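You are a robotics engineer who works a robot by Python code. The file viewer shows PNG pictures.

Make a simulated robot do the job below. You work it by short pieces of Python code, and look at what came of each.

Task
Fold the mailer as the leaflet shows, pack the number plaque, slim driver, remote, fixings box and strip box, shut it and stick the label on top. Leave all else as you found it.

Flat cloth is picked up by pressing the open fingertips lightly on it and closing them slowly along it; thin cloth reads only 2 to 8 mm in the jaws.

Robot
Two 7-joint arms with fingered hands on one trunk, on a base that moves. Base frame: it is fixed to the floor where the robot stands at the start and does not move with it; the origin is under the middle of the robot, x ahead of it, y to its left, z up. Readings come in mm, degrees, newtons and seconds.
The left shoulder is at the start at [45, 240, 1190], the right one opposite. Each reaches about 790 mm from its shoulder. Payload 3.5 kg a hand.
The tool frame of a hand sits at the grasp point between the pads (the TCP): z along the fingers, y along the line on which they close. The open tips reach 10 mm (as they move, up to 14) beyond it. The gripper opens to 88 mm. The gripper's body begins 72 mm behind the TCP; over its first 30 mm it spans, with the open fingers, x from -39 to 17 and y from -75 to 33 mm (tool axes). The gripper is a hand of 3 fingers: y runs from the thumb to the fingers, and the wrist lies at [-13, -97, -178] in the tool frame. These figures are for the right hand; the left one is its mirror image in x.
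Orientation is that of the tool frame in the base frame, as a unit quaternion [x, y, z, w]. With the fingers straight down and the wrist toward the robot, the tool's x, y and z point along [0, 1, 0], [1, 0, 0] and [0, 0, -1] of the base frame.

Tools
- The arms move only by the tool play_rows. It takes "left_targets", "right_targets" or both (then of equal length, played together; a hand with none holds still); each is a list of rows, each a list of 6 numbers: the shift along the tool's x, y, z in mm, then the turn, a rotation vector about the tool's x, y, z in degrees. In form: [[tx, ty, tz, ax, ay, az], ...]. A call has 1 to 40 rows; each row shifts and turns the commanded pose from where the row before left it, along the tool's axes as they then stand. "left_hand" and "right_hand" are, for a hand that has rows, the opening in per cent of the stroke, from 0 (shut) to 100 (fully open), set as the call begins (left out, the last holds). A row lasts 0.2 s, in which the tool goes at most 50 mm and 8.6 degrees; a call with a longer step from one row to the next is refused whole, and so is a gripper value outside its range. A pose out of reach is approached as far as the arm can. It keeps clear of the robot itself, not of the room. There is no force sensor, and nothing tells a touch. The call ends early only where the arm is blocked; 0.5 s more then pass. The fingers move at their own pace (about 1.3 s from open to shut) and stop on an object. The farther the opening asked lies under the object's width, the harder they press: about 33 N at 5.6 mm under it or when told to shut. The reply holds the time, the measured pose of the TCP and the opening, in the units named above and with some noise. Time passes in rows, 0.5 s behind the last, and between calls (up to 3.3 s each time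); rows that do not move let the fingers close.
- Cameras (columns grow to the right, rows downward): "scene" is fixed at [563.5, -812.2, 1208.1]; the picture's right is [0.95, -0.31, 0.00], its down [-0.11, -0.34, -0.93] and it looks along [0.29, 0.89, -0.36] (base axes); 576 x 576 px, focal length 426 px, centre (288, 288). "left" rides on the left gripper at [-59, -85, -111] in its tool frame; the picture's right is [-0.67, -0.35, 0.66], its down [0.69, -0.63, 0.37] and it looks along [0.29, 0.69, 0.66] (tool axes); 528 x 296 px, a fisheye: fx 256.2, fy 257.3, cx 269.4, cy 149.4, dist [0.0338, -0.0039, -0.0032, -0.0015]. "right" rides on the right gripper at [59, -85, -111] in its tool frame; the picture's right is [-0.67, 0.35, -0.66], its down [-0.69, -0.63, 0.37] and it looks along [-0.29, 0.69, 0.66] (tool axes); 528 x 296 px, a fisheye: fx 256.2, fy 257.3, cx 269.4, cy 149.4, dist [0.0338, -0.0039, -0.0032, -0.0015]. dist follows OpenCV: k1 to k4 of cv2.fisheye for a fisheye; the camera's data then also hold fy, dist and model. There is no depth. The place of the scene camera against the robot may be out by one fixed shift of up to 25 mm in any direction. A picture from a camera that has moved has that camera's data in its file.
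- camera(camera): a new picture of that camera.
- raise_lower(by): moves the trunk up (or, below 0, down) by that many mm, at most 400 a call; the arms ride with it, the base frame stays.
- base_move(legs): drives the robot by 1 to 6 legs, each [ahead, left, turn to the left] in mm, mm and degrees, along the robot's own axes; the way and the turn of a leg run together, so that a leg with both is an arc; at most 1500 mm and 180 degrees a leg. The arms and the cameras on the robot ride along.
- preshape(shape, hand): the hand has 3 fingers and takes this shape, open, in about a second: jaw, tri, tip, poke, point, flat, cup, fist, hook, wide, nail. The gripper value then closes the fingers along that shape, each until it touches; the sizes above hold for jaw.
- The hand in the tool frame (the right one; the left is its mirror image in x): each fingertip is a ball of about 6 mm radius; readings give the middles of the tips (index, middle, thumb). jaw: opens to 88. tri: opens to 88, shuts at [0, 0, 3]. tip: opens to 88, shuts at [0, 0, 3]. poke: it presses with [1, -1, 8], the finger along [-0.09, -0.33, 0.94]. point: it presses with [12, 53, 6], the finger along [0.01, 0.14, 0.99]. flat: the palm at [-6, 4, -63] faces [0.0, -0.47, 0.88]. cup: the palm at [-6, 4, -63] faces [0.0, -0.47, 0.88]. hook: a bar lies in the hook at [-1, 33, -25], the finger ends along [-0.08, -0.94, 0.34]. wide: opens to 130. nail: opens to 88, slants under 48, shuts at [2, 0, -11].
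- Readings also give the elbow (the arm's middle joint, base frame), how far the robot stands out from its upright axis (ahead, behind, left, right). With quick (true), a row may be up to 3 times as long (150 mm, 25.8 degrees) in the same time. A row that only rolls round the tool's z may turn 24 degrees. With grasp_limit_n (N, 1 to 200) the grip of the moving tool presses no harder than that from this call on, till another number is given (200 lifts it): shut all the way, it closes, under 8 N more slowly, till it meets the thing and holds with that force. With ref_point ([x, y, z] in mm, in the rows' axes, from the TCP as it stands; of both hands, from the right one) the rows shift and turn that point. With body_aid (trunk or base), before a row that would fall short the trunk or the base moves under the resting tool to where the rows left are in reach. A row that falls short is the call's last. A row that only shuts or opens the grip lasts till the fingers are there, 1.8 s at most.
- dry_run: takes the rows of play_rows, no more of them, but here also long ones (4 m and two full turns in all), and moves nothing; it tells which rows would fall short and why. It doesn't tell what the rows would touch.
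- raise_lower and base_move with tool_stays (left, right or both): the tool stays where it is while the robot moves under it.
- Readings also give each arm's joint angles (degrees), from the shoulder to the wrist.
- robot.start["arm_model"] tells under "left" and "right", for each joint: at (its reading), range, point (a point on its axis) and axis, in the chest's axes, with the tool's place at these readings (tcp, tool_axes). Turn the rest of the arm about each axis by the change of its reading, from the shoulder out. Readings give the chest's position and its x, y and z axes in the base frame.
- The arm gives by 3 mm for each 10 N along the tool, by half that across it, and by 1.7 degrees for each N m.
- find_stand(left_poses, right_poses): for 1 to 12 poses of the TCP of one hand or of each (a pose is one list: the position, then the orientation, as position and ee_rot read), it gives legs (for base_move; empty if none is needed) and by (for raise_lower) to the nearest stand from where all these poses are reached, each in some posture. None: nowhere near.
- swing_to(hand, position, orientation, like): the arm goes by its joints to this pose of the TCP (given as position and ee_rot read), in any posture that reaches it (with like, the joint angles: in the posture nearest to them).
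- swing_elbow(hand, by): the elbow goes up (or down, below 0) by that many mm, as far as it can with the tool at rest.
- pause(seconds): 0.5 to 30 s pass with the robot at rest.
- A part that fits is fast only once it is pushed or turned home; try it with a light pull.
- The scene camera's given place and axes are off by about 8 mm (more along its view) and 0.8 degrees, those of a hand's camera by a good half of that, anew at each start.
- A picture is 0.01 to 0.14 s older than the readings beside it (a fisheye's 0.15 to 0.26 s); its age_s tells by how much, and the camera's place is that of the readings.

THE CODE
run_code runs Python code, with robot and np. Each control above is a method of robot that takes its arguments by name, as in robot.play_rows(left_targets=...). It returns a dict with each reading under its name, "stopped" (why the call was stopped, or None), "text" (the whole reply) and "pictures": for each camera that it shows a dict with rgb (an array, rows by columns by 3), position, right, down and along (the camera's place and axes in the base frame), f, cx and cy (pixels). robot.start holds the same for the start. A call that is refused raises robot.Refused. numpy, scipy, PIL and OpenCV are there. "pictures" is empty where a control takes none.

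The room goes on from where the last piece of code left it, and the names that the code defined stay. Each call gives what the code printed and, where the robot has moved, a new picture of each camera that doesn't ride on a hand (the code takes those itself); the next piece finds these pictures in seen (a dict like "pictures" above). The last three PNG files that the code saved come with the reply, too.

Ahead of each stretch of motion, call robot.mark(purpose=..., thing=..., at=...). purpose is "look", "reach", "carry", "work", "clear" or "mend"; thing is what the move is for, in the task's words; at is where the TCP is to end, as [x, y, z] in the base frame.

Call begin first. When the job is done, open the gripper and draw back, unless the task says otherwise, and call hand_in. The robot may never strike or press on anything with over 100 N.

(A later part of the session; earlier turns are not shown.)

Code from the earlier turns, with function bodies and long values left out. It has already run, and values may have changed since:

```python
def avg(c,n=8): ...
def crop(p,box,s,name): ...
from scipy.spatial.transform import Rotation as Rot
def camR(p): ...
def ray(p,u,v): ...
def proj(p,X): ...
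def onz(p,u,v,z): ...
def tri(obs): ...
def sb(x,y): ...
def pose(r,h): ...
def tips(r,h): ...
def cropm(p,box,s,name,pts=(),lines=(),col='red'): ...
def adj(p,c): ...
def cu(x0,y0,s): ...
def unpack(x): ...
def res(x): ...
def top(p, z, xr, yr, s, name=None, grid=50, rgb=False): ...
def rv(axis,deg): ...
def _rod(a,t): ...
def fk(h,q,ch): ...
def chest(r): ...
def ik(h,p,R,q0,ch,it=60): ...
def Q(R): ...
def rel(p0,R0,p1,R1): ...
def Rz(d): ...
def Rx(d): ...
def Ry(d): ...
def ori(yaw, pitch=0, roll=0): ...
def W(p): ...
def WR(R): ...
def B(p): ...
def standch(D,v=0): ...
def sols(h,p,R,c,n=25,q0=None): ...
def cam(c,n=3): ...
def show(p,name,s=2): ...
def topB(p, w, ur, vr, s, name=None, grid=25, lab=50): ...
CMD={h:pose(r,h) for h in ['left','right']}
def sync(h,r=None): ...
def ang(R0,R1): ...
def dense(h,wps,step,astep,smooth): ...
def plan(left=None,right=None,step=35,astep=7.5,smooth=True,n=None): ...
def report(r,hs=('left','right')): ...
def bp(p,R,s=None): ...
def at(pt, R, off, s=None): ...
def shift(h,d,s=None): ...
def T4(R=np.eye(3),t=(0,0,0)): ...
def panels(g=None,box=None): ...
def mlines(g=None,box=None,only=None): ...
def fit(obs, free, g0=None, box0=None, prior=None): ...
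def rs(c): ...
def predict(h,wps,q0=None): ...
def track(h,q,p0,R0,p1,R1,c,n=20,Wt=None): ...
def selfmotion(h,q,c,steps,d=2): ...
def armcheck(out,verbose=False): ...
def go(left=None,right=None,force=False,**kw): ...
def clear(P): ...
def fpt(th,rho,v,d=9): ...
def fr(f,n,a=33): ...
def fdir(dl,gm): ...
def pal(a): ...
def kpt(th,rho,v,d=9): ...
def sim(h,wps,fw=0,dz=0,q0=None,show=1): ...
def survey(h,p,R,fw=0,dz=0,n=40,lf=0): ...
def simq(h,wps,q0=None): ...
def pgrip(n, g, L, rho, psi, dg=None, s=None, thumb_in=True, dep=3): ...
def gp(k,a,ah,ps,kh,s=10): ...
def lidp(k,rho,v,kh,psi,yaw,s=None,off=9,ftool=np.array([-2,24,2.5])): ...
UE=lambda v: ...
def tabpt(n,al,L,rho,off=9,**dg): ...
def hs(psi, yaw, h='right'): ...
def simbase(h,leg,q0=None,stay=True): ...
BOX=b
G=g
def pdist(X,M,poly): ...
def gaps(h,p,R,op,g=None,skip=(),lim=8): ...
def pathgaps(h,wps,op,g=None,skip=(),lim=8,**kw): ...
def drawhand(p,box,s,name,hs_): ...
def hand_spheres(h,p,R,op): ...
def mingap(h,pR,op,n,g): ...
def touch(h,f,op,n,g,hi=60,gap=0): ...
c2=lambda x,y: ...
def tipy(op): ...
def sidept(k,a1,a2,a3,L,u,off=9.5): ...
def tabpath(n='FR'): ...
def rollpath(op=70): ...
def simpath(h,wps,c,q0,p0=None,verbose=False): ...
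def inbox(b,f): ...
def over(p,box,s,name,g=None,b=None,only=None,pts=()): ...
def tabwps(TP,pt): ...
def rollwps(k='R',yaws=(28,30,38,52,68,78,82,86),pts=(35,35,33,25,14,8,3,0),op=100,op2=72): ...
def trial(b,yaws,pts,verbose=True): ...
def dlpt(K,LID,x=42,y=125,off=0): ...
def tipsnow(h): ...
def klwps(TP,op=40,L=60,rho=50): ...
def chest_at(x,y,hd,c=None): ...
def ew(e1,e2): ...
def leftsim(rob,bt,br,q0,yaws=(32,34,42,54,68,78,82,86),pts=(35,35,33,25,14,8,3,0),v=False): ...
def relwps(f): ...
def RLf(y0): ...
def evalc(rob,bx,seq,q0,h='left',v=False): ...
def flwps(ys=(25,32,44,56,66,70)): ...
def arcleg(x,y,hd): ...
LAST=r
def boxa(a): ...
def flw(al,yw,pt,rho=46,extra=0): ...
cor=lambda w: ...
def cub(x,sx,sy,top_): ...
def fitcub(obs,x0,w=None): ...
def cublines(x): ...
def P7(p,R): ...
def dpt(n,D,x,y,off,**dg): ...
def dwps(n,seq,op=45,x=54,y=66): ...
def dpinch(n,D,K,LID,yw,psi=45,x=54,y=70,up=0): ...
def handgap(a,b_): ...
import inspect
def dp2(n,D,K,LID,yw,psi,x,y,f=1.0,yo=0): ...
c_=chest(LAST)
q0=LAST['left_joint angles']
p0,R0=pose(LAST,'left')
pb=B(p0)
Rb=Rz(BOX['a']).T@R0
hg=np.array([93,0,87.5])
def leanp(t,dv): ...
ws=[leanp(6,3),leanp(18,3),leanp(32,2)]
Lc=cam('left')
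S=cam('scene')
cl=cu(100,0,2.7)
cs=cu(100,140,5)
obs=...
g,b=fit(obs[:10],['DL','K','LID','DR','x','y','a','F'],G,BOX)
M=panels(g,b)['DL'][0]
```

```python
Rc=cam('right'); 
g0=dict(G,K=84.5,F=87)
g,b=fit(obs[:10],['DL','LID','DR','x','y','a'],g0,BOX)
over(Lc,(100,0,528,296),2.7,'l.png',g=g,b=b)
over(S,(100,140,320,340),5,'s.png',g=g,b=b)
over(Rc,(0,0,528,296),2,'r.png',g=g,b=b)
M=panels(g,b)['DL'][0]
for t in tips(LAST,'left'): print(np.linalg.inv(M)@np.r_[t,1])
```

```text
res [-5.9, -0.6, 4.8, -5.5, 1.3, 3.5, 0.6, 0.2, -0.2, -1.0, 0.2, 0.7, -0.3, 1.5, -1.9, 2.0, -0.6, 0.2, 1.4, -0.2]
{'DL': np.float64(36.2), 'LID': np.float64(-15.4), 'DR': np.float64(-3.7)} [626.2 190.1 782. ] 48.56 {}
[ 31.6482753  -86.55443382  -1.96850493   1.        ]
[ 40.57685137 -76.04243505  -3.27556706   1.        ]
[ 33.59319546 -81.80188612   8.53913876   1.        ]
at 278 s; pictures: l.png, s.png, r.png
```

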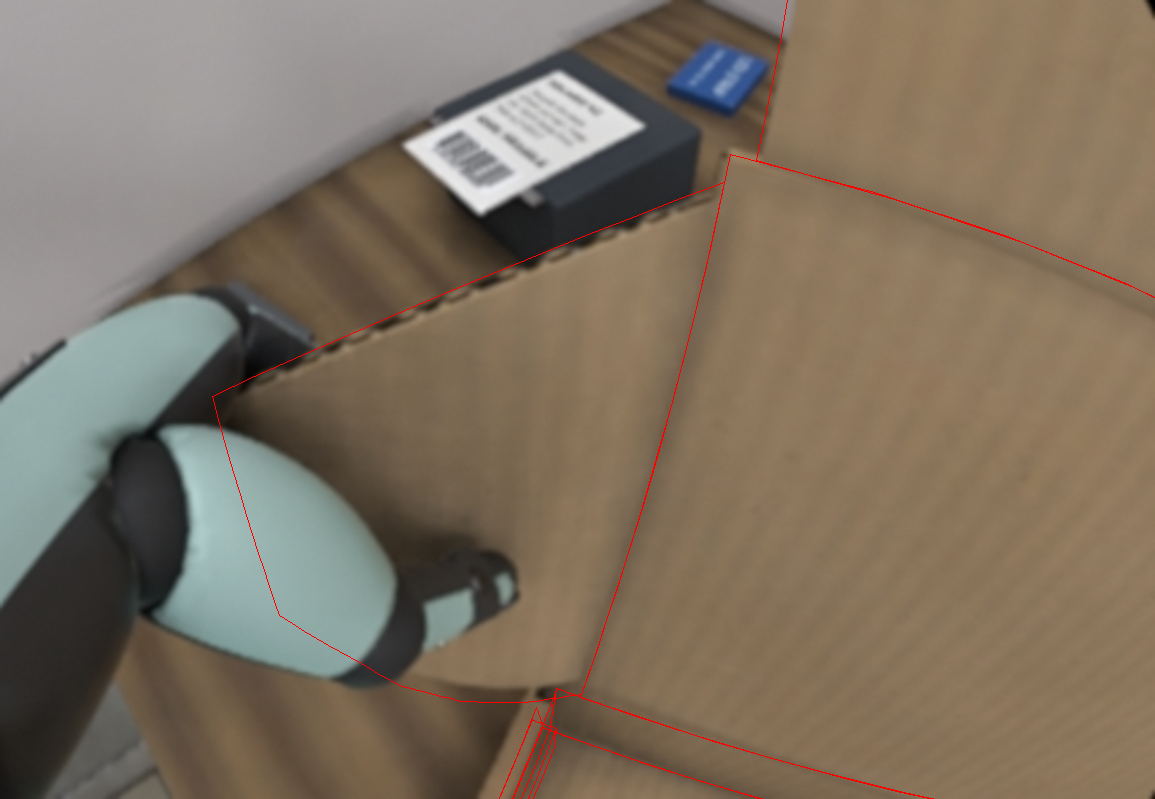

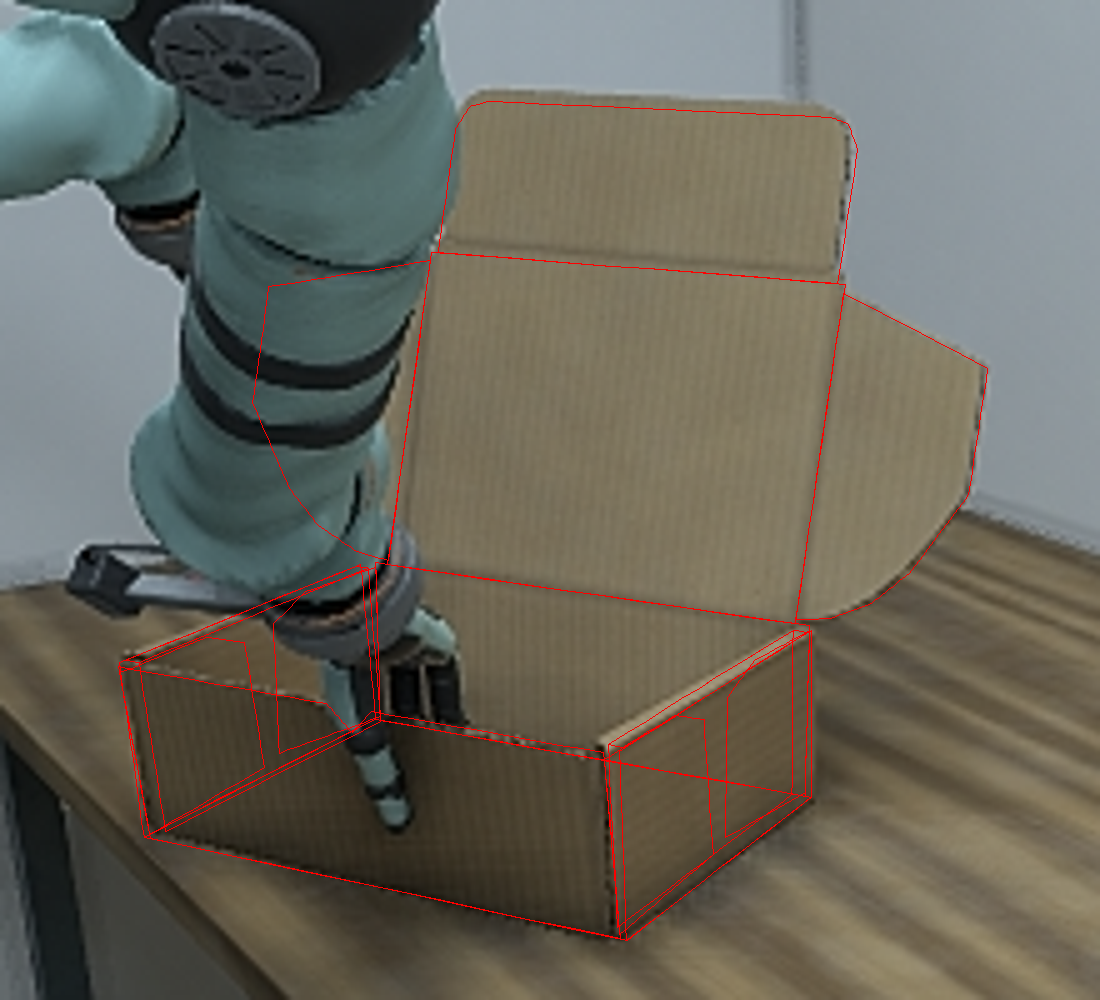

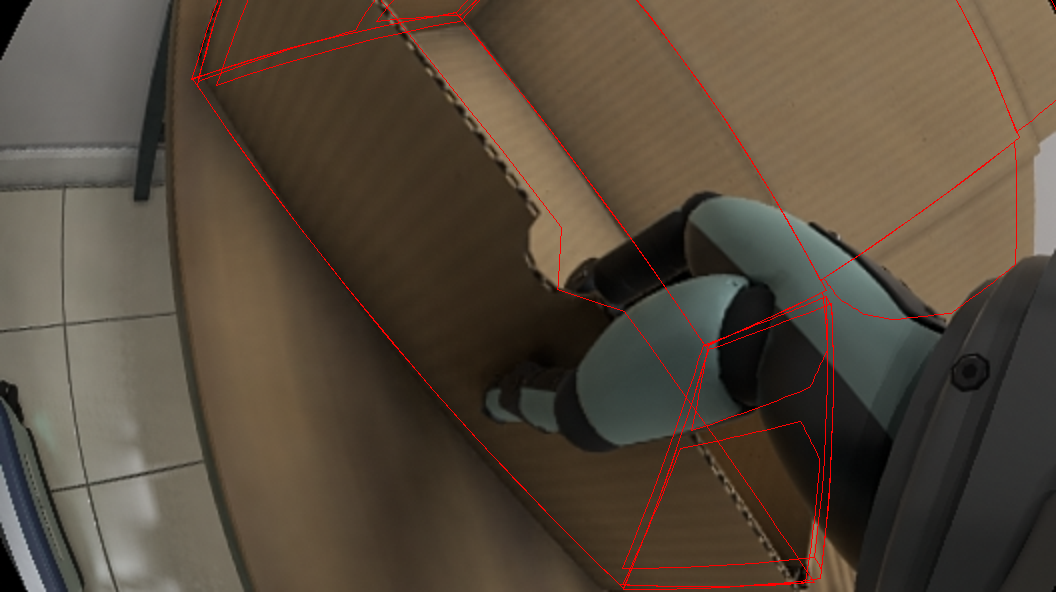

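```python
BOX.update(b); G.update(g)
p0,R0=CMD['left']; M=panels(G)['DL'][0]; ax=-M[:3,1]; a0=M[:3,3]   # crease axis (up)
hg=W([95,0,87.5]); vax=Rz(BOX['a'])[:,1]
def foldp(t,lean,f=0.7):
    R1=Rot.from_rotvec(ax*np.radians(t)).as_matrix(); R1f=Rot.from_rotvec(ax*np.radians(f*t)).as_matrix(); R2=Rot.from_rotvec(vax*np.radians(lean)).as_matrix()
    p=a0+R1@(p0-a0); return (hg+R2@(p-hg),R1f@R0)
ws=[foldp(12,3),foldp(25,5),foldp(40,5),foldp(52,4)]
print(ax,[B(w[0]).round().tolist() for w in ws]); simpath('left',ws,chest(LAST),LAST['left_joint angles'],None,True)
print([round(handgap(w,pose(LAST,'right'))) for w in ws])
for w,D in zip(ws,(48,61,76,88)): print(gaps('left',*w,2,dict(DL=D,LID=-20),lim=12))
robot.mark(purpose='work',thing='left dust flap of the mailer',at=[float(x) for x in ws[-1][0]])
r=go(left=ws[:2],step=8,astep=6)
e=pose(r,'left')[0]-CMD['left'][0]
if np.linalg.norm(e)<3: r=go(left=ws[2:],step=8,astep=6)
Lc=cam('left'); S=cam('scene')
g=dict(G,DL=88,LID=-19)
over(Lc,(100,0,528,296),2.7,'l.png',g=g)
over(S,(100,140,320,340),5,'s.png',g=g)
```

```text
[0.23585604 0.2671804  0.9343375 ] [[105.0, 143.0, 176.0], [105.0, 136.0, 177.0], [102.0, 127.0, 178.0], [101.0, 120.0, 179.0]]
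   [  35.    5.  -15.   76.   16. -105.  144.] [ 227.  257. 1069.] [589. 584. 311.] 0.0
   [  39.   -0.  -13.   69.   11. -111.  153.] [ 252.  237. 1082.] [566. 568. 336.] 0.0
   [  46.   -5.  -10.   57.    6. -117.  164.] [ 281.  217. 1105.] [544. 553. 362.] 0.0
   [  54.  -11.    0.   43.   -5. -117.  171.] [ 309.  194. 1136.] [526. 546. 392.] 0.3
[184, 164, 145, 136]
['DL:palm -7']
['DL:index3 -5']
['DL:index3 -5']
['DL:index3 -6']
left B [104.6 137.1 175.5] err [-0.1  1.1 -1.8] aerr 0.7 w 4.7 q [39, -1, -12, 70, 11, -111, 152] elb [248.0, 235.0, 1078.0]
   tipsB [[110.0, 139.0, 176.5], [101.2, 144.8, 167.1], [101.0, 131.7, 175.0]]
t 278.6 stopped None chest [122.4, -59.5, 1302.7]
left B [101.  119.2 176.7] err [ 0.4 -1.1 -2. ] aerr 0.3 w 4.2 q [53, -9, -4, 44, 1, -119, 173] elb [309.0, 202.0, 1132.0]
   tipsB [[106.1, 122.0, 176.8], [95.8, 125.2, 170.4], [101.0, 112.9, 175.3]]
t 280.0 stopped None chest [122.2, -59.3, 1302.2]
at 280 s; pictures: scene, l.png, s.png
```

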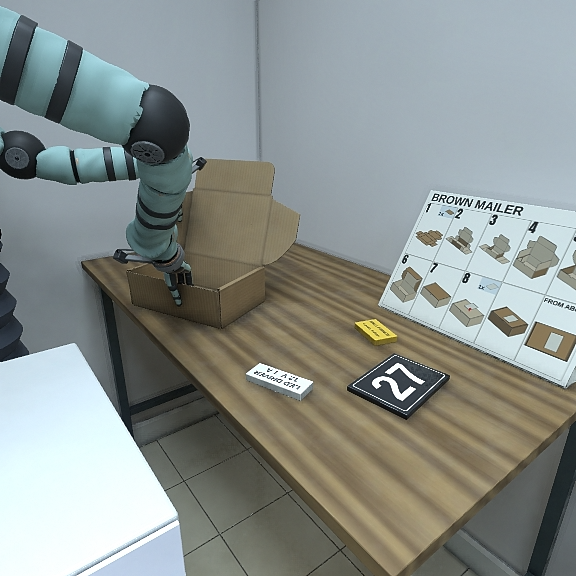

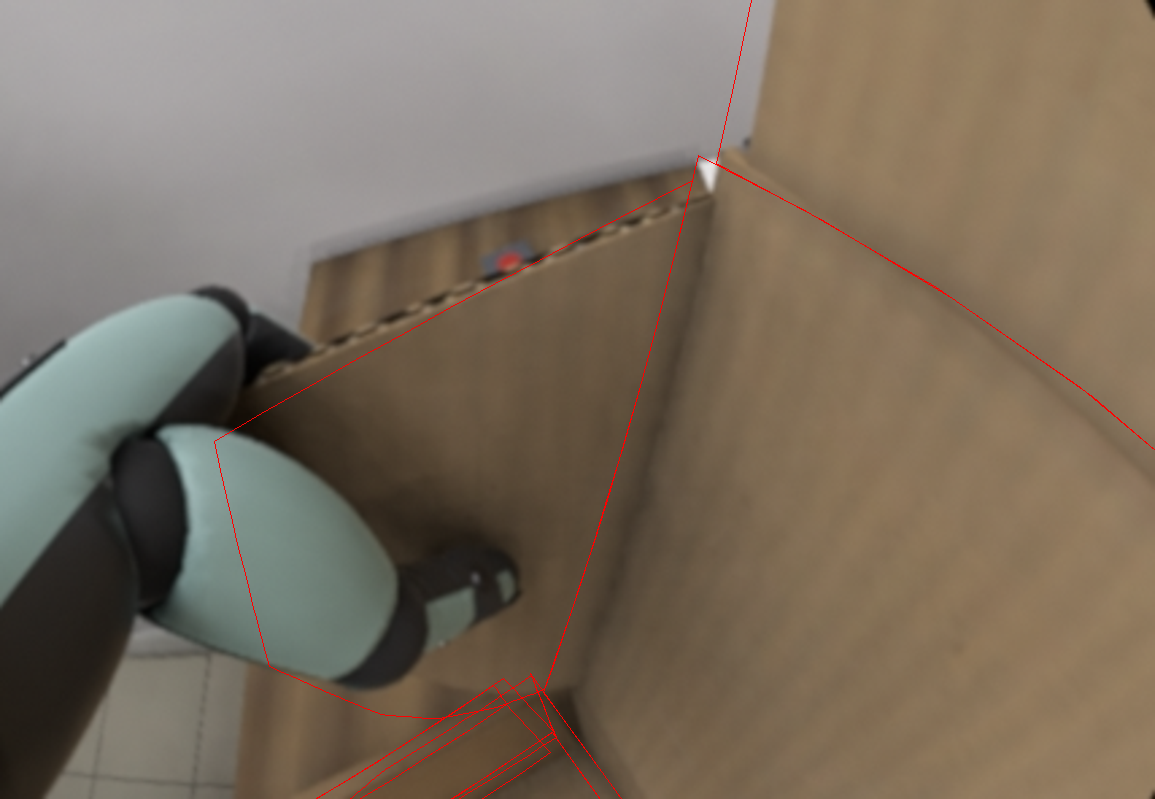

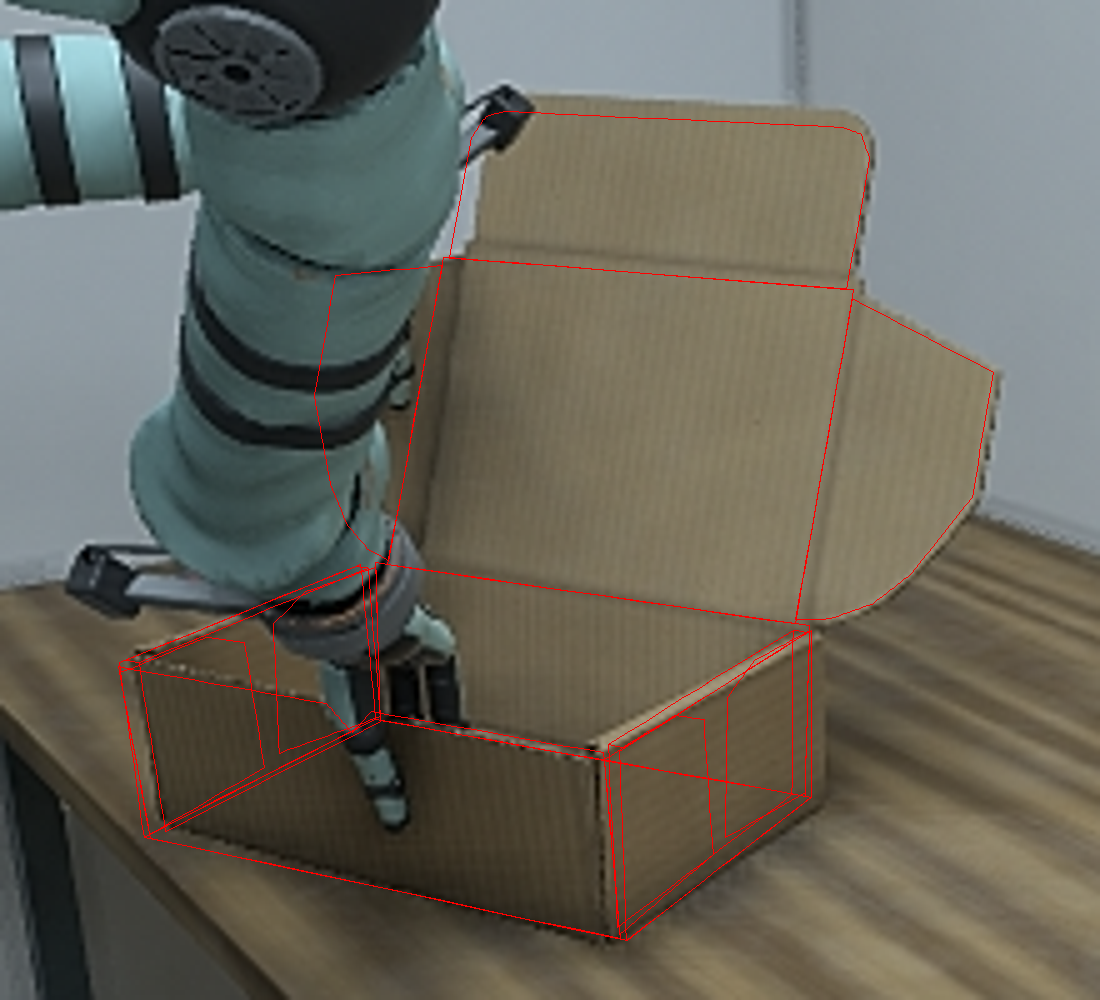

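```python
Rc=cam('right')
obs=[(Lc,'DL',5,*cl(232,395)),(Lc,'DL',6,*cl(712,197)),(Lc,'DL',0,*cl(575,688)),(S,'DR',5,*cs(1000,373)),(S,'DR',4,*cs(980,503)),(S,'DR',6,*cs(862,295)),(S,'DL',6,*cs(464,257)),
 (S,'F',0,*cs(160,826)),(S,'F',1,*cs(136,660)),(S,'F',5,*cs(597,752)),(S,'F',6,*cs(604,938)),(S,'R1',2,*cs(825,635)),(S,'R1',3,*cs(823,802))]
g,b=fit(obs,['DL','LID','DR','x','y','a'],G,BOX)
over(Lc,(100,0,528,296),2.7,'l.png',g=g,b=b)
over(S,(100,140,320,340),5,'s.png',g=g,b=b)
over(Rc,(0,0,528,296),2,'r.png',g=g,b=b)
M=panels(g,b)['DL'][0]
for t in tips(LAST,'left'): print(np.linalg.inv(M)@np.r_[t,1])
```

```text
res [-5.3, -0.2, 5.2, -4.8, -1.3, 0.7, 0.3, 0.1, -0.1, -0.6, -0.7, 0.4, -2.1, 0.9, -0.2, 1.3, -1.7, 0.4, 0.1, 0.4, 2.1, 0.5, -1.3, -0.4, -1.0, -0.3]
{'DL': np.float64(76.7), 'LID': np.float64(-16.5), 'DR': np.float64(-5.5)} [629.1 190.6 782. ] 46.5 {}
[ 30.96581349 -84.37693989   1.62264929   1.        ]
[ 38.64963441 -74.60085535   0.56101509   1.        ]
[ 32.62644982 -81.24402193  11.53915634   1.        ]
at 280 s; pictures: l.png, s.png, r.png
```

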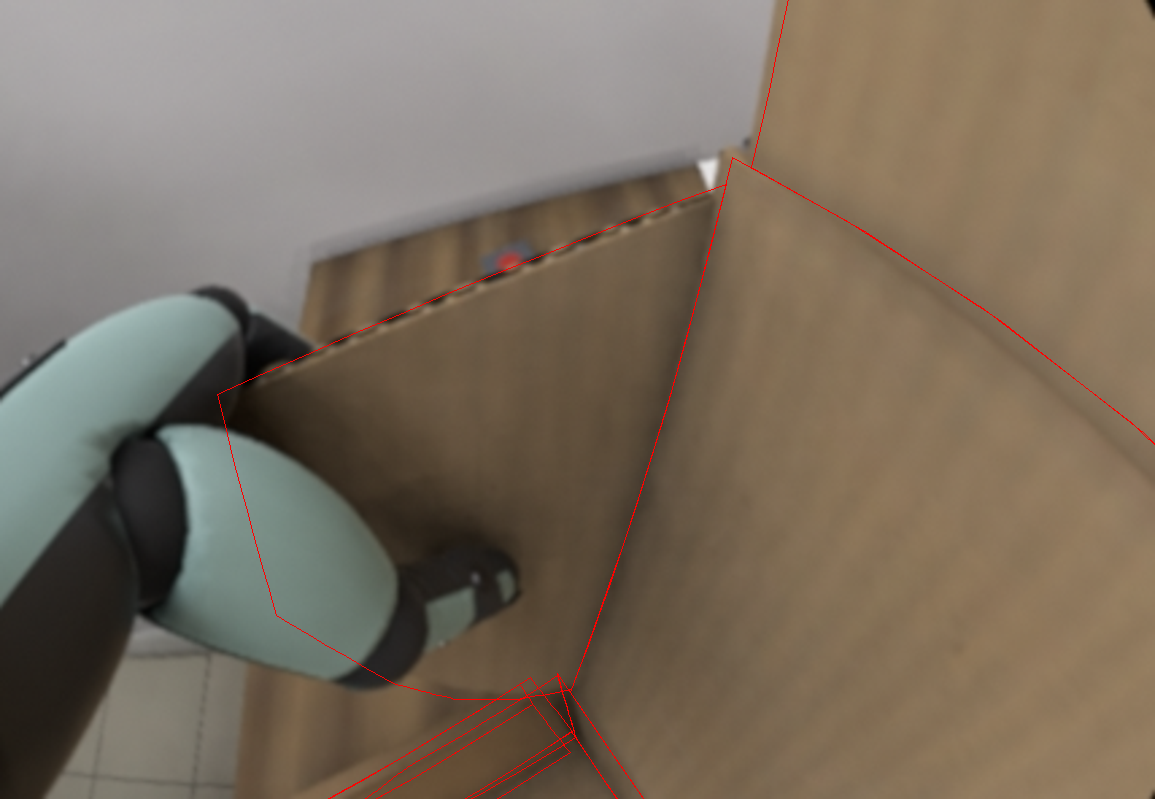

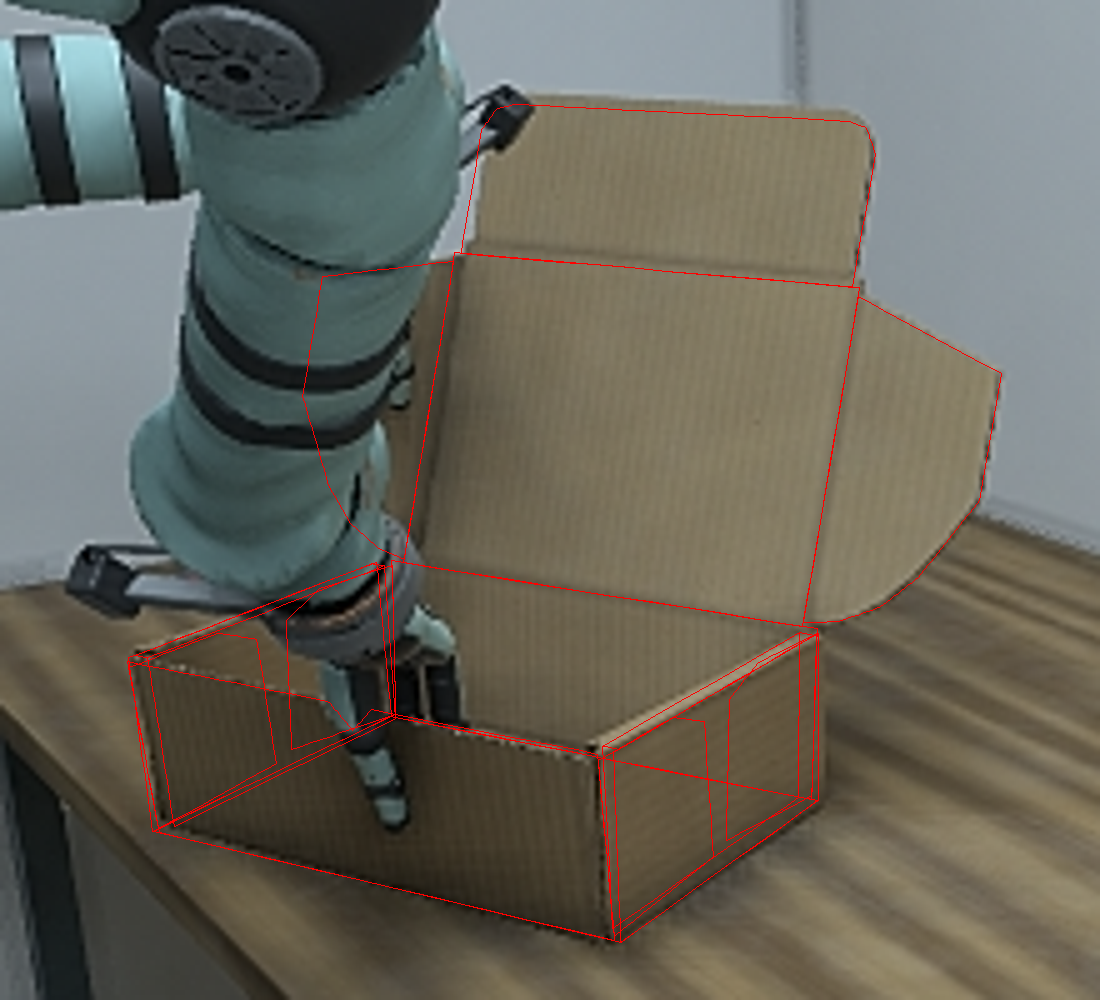

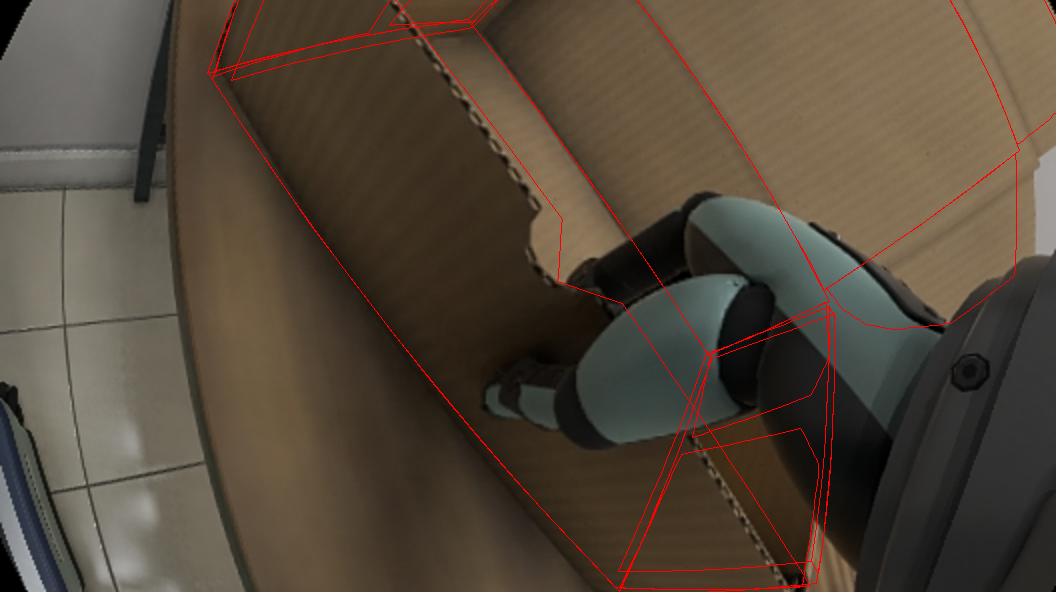

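```python
src=inspect.getsource(panels)
src=src.replace("rect(167.5,122)","rect(172,119)").replace("child(Ld,0,122,90","child(Ld,0,119,90").replace("child(Ld,0,-122,-90","child(Ld,0,-119,-90").replace("child(Ld,167.5,0,0","child(Ld,172,0,0")
src=src.replace("[(0,s*2),(18,s*5),(38,s*15),(55,s*32),(79,s*73),(79,s*134),(0,s*163)]","[(0,s*3),(20,s*6),(41,s*16),(58,s*33),(82,s*73),(82,s*134),(0,s*163)]")
src=src.replace("[(0,-118),(66,-118),(78,-111),(81,-100),(81,100),(78,111),(66,118),(0,118)]","[(0,-114),(66,-114),(78,-107),(81,-96),(81,96),(78,107),(66,114),(0,114)]")
PANEL_SRC=src; exec(src)
g,b=fit(obs,['DL','LID','DR','x','y','a'],G,BOX)
BOX.update(b); G.update(g)
over(Lc,(100,0,528,296),2.7,'l.png')
over(S,(100,140,320,340),5,'s.png')
M=panels(G)['DL'][0]
for t in tips(LAST,'left'): print(np.linalg.inv(M)@np.r_[t,1])
Rb=Rz(BOX['a']).T@CMD['left'][1]; print(Rb.round(2).T, B(CMD['left'][0]))
w2=dwps('DL',[(84,45,-62,84.5,-13),(104,45,-50,84.5,-13),(122,45,-35,84.5,-15),(142,45,-20,84.5,-18)],y=72,x=56)
simpath('left',w2,chest(LAST),LAST['left_joint angles'],None,True)
print([round(handgap(w,pose(LAST,'right'))) for w in w2])
```

```text
res [-5.6, 0.5, 7.5, -6.5, -4.0, 0.3, 0.2, 0.6, -0.2, -0.7, -2.1, 0.6, -1.9, 1.6, -0.9, 1.6, -2.4, 0.7, 1.2, -0.2, 3.1, -0.2, -2.1, -1.1, -1.7, -1.2]
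{'DL': np.float64(80.4), 'LID': np.float64(-19.0), 'DR': np.float64(-8.2)} [628.1 192.6 782. ] 47.88 {}
[ 32.3094459  -83.90840863   1.3874436    1.        ]
[ 39.46819936 -73.86045965  -0.491644     1.        ]
[ 34.68526391 -80.519715    11.07156691   1.        ]
[[-0.89  0.11 -0.43]
 [ 0.13  0.99 -0.03]
 [ 0.43 -0.08 -0.9 ]] [ 95.91925033 121.21072166 178.73505231]
84 [ 54. 113. 176.] ['DL:index3 -0']
104 [ 47.  98. 177.] ['DL:index3 -0']
122 [ 49.  86. 177.] ['DL:index3 -0']
142 [ 60.  73. 174.] ['DL:index3 -1']
   [  28.   -1.  -28.   79.   -8. -104.  165.] [ 205.  217. 1045.] [525. 470. 367.] 0.1
   [ 27.   5. -33.  85.  -3. -97. 156.] [ 189.  243. 1041.] [554. 470. 337.] 0.0
   [ 28.  14. -38.  89.   5. -84. 146.] [ 176.  285. 1050.] [582. 476. 293.] 0.0
   [ 33.  23. -43.  87.  13. -67. 134.] [ 178.  329. 1074.] [628. 502. 252.] 0.0
[77, 90, 120, 138]
at 280 s; pictures: l.png, s.png
```

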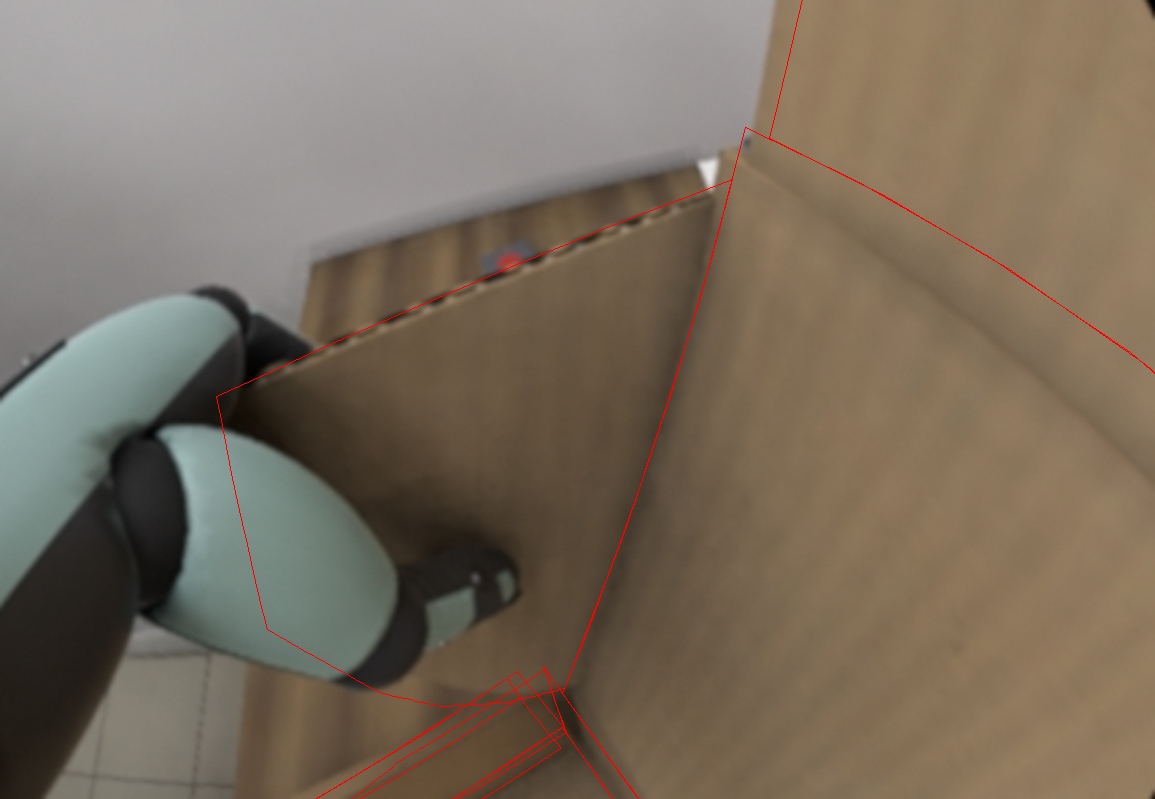

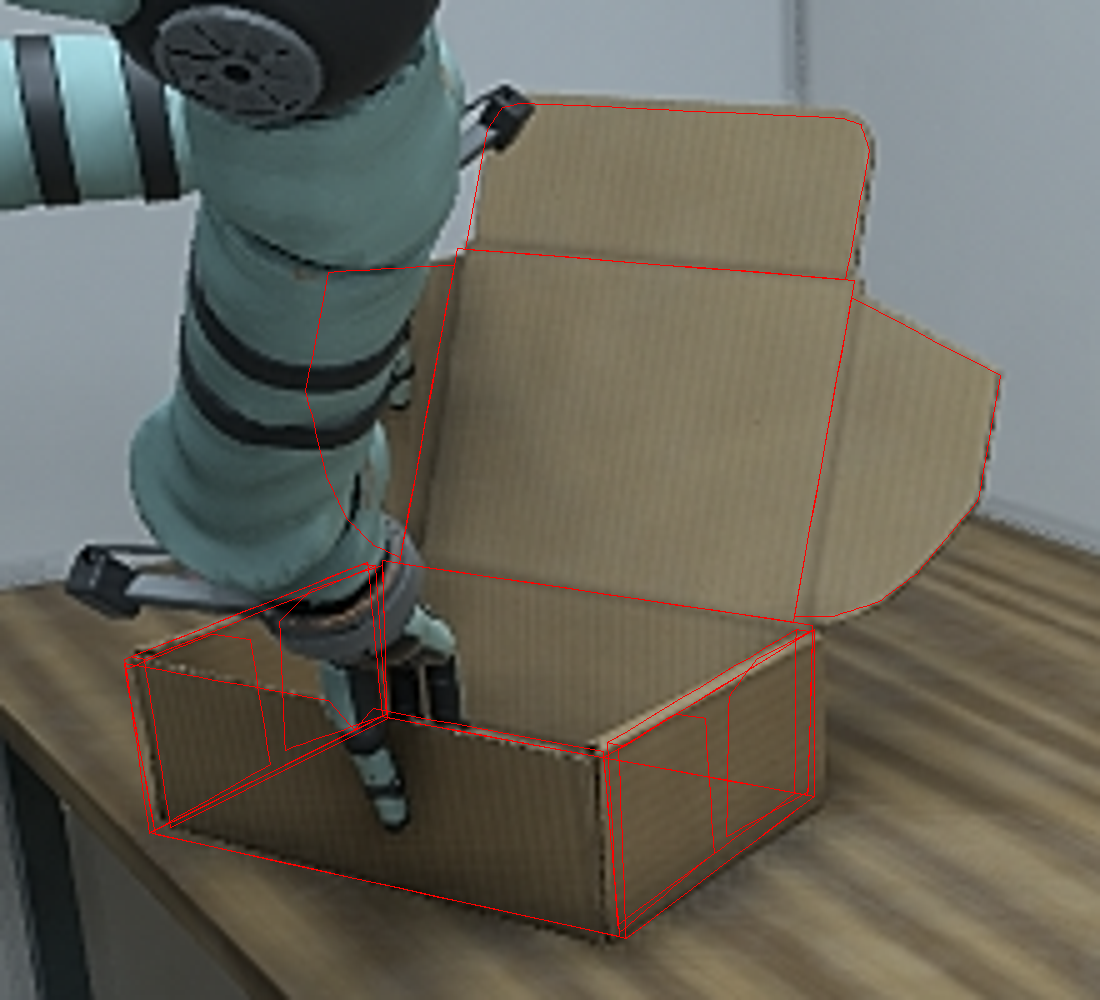

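```python
g,b=fit([o for o in obs if o[0] is S],['LID','DR','x','y','a'],G,BOX)
BOX.update(b); G.update(g)
for D in (70,75,80,85,90):
    M=panels(dict(G,DL=D))['DL'][0]; print(D,[(np.linalg.inv(M)@np.r_[t,1])[:3].round(1).tolist() for t in tips(LAST,'left')])
over(Lc,(100,0,528,296),2.7,'l.png')
over(S,(100,140,320,340),5,'s.png')
print(B(CMD['left'][0]))
```

```text
res [0.3, -0.2, -0.0, -0.5, -1.0, 0.1, 0.6, 0.4, 1.1, 0.3, -0.4, -0.4, -0.9, 0.4, 1.2, 0.5, -0.6, -0.1, -0.2, -0.0]
{'LID': np.float64(-15.3), 'DR': np.float64(-2.2)} [631.1 192.  782. ] 45.05 {}
70 [[35.7, -83.0, 0.8], [43.7, -73.4, 1.0], [36.0, -80.1, 10.9]]
75 [[35.7, -83.0, -2.3], [43.6, -73.4, -2.8], [36.9, -80.1, 7.8]]
80 [[35.3, -83.0, -5.4], [43.2, -73.4, -6.6], [37.4, -80.1, 4.5]]
85 [[34.7, -83.0, -8.4], [42.5, -73.4, -10.3], [37.7, -80.1, 1.2]]
90 [[33.9, -83.0, -11.4], [41.4, -73.4, -14.0], [37.6, -80.1, -2.1]]
[ 88.15629253 128.37110897 178.73505231]
at 280 s; pictures: l.png, s.png
```

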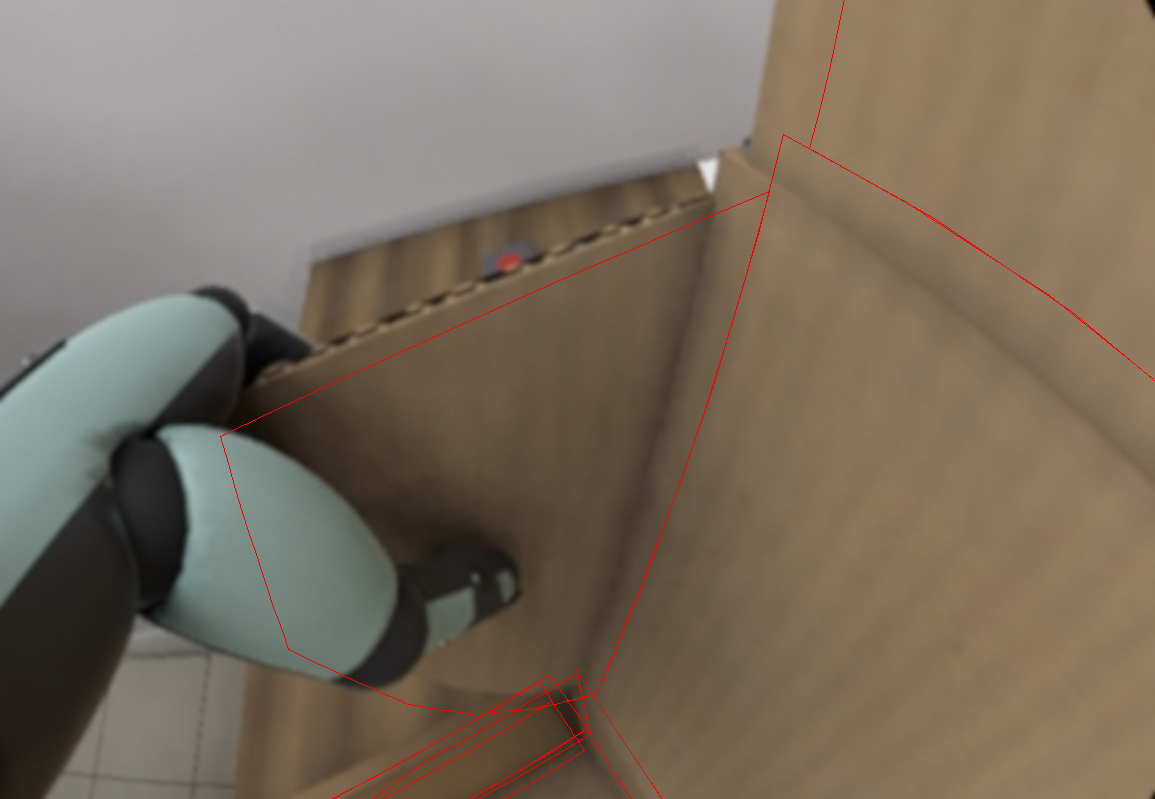

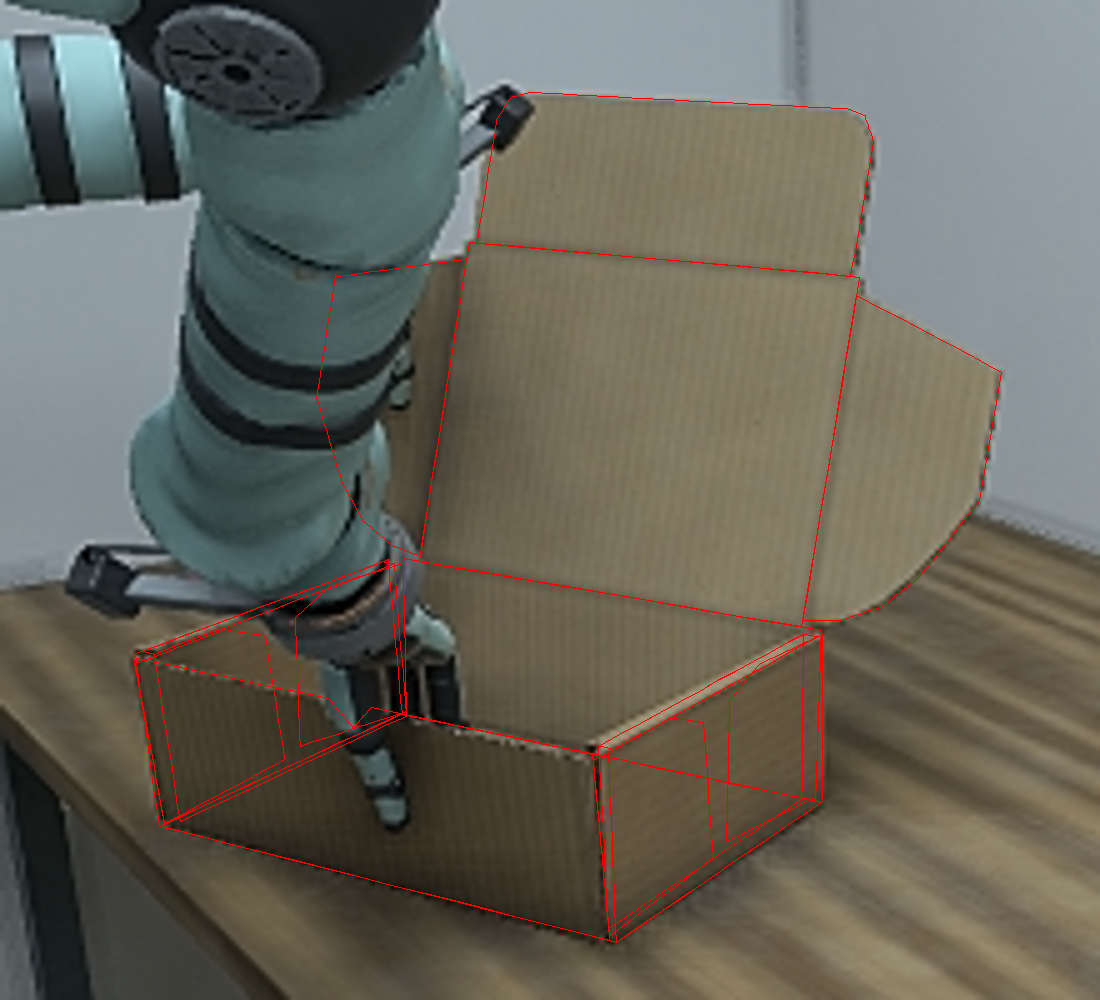

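```python
G['DL']=78
w2=dwps('DL',[(88,45,-62,84.5,-12),(106,45,-50,84.5,-12),(124,45,-35,84.5,-14),(142,45,-20,84.5,-17)],y=74,x=56)
p0,R0=CMD['left']; w0=(p0+R0@[0,-9,-3],R0,5)
simpath('left',[w0]+w2,chest(LAST),LAST['left_joint angles'],None,True)
robot.mark(purpose='work',thing='left dust flap of the mailer',at=[float(x) for x in w2[-1][0]])
r=go(left=[w0]+w2,lh=45,step=14,astep=7,grasp_limit_n=200)
Lc=cam('left'); S=cam('scene')
g=dict(G,DL=140,LID=-17)
over(Lc,(100,0,528,296),2.7,'l.png',g=g)
over(S,(100,140,320,340),5,'s.png',g=g)
```

```text
88 [ 53. 109. 178.] ['DL:index3 -1']
106 [ 46.  96. 178.] ['DL:index3 -0']
124 [ 48.  84. 178.] ['DL:index3 -0']
142 [ 60.  73. 175.] ['DL:index3 -1']
   [  55.  -13.    3.   41.   -7. -116.  171.] [ 314.  188. 1142.] [521. 542. 416.] 0.3
   [ 27.  -4. -24.  79. -14. -97. 157.] [ 206.  201. 1043.] [511. 473. 382.] 0.3
   [ 25.   2. -28.  85.  -8. -90. 147.] [ 188.  225. 1037.] [538. 473. 353.] 0.0
   [ 26.  10. -32.  88.   1. -78. 136.] [ 176.  267. 1042.] [566. 482. 310.] 0.0
   [ 31.  19. -36.  86.  13. -63. 123.] [ 177.  312. 1064.] [609. 509. 267.] 0.0
left B [ 61.2  75.1 174.1] err [ 1.5  2.1 -1.1] aerr 0.4 w 37.9 q [36, 26, -47, 86, 16, -64, 134] elb [185.0, 347.0, 1092.0]
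   tipsB [[83.4, 77.1, 174.8], [84.5, 87.3, 164.8], [37.7, 64.3, 173.2]]
t 283.1 stopped None chest [121.9, -58.5, 1303.8]
at 283 s; pictures: scene, l.png, s.png
```

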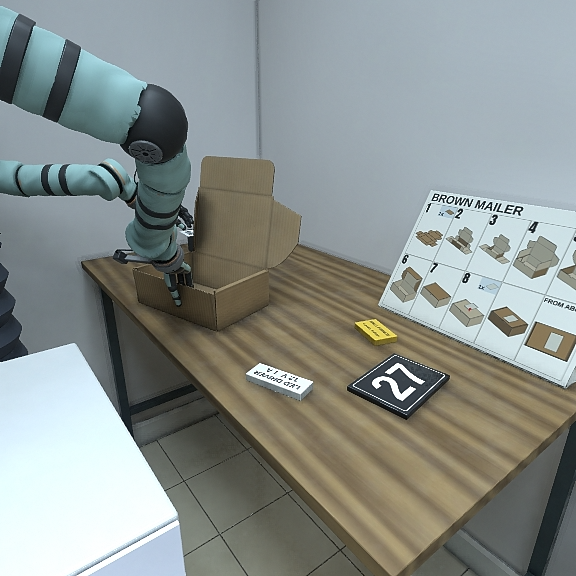

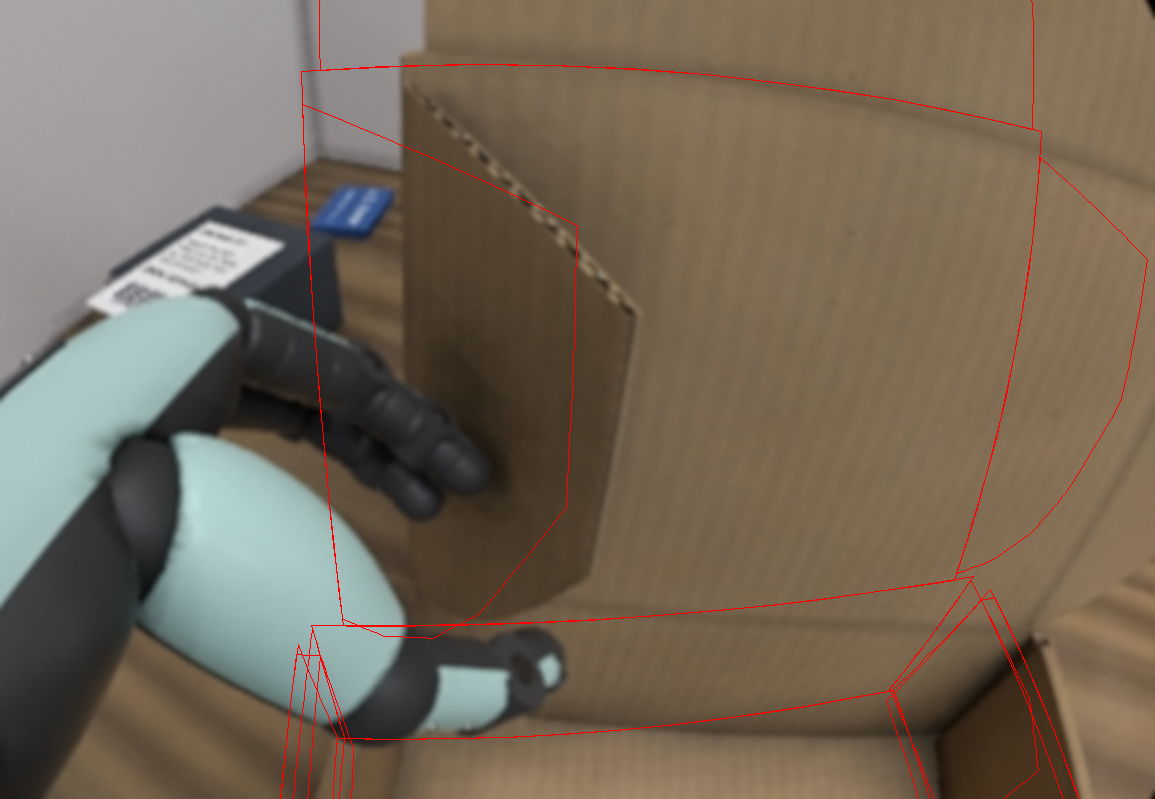

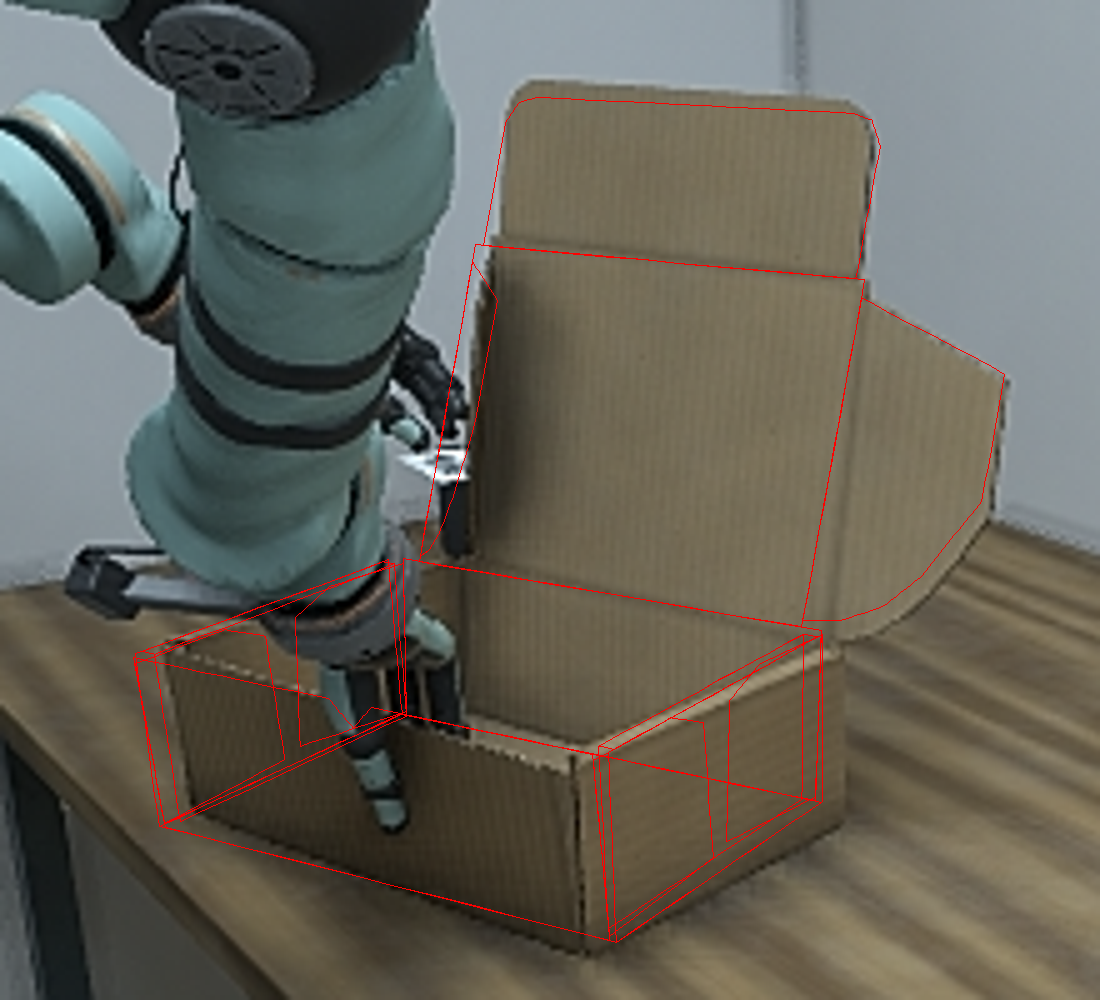

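```python
def sfit(pts,free,g0=None,extra=()):
    return fit([(S,n,i,*cs(x,y)) for n,i,x,y in pts]+list(extra),free,G if g0 is None else g0,BOX)
pts=[('DR',5,1006,378),('DR',4,992,515),('DR',6,868,297),('LID',2,493,237),('F',0,190,812),('F',1,166,645),('F',5,573,762),('F',6,583,952),('R1',2,845,652),('R1',3,843,825)]
print([B(p).round() for p in panels(G)['LID'][1]])
g,b=sfit(pts,['LID','DR','x','y','a'])
BOX.update(b); G.update(g)
g,b=fit([(Lc,'DL',5,*cl(637,313)),(Lc,'DL',4,*cl(590,575)),(Lc,'DL',6,*cl(403,88))],['DL'],G,BOX); G.update(g)
for D in (105,115,125):
    M=panels(dict(G,DL=D))['DL'][0]; print(D,[(np.linalg.inv(M)@np.r_[t,1])[:3].round(1).tolist() for t in tips(LAST,'left')])
over(Lc,(100,0,528,296),2.7,'l.png')
over(S,(100,140,320,340),5,'s.png')
report(LAST)
```

```text
[array([  96., -119.,   87.]), array([ 157., -119.,  248.]), array([157., 119., 248.]), array([ 96., 119.,  87.])]
res [0.3, 0.5, -0.3, 0.2, -0.9, -0.1, 0.7, -0.6, 0.9, 0.6, -0.4, 0.4, -0.8, 0.5, 1.1, 0.2, -0.5, -0.4, -0.2, -0.9]
{'LID': np.float64(-6.1), 'DR': np.float64(-1.6)} [639.6 185.5 782. ] 37.99 {}
res [0.8, -0.3, 1.1, 4.2, -0.5, -2.3]
{'DL': np.float64(127.3)} [639.6 185.5 782. ] 37.99 {}
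105 [[46.6, -80.8, 10.1], [42.2, -71.0, 0.7], [92.5, -70.4, 16.8]]
115 [[47.7, -80.8, 1.9], [41.7, -71.0, -6.7], [94.0, -70.4, 0.5]]
125 [[47.3, -80.8, -6.4], [39.9, -71.0, -13.8], [92.6, -70.4, -15.8]]
left B [ 48.8  92.5 174.1] err [ 1.3  2.2 -1.1] aerr 0.4 w 37.9 q [36, 26, -47, 86, 16, -64, 134] elb [185.0, 347.0, 1092.0]
   tipsB [[70.6, 97.1, 174.8], [70.4, 107.4, 164.8], [26.8, 78.8, 173.2]]
right B [-93.8 -25.8  42.2] err [-0.4 -0.9  4.7] aerr 0.5 w 0.1 q [64, 30, -105, 82, 29, -38, 94] elb [548.0, -194.0, 1192.0]
   tipsB [[-89.6, -18.8, 39.0], [-88.6, -34.0, 39.4], [-98.6, -24.4, 39.3]]
t 283.1 stopped None chest [121.9, -58.5, 1303.8]
at 283 s; pictures: l.png, s.png
```

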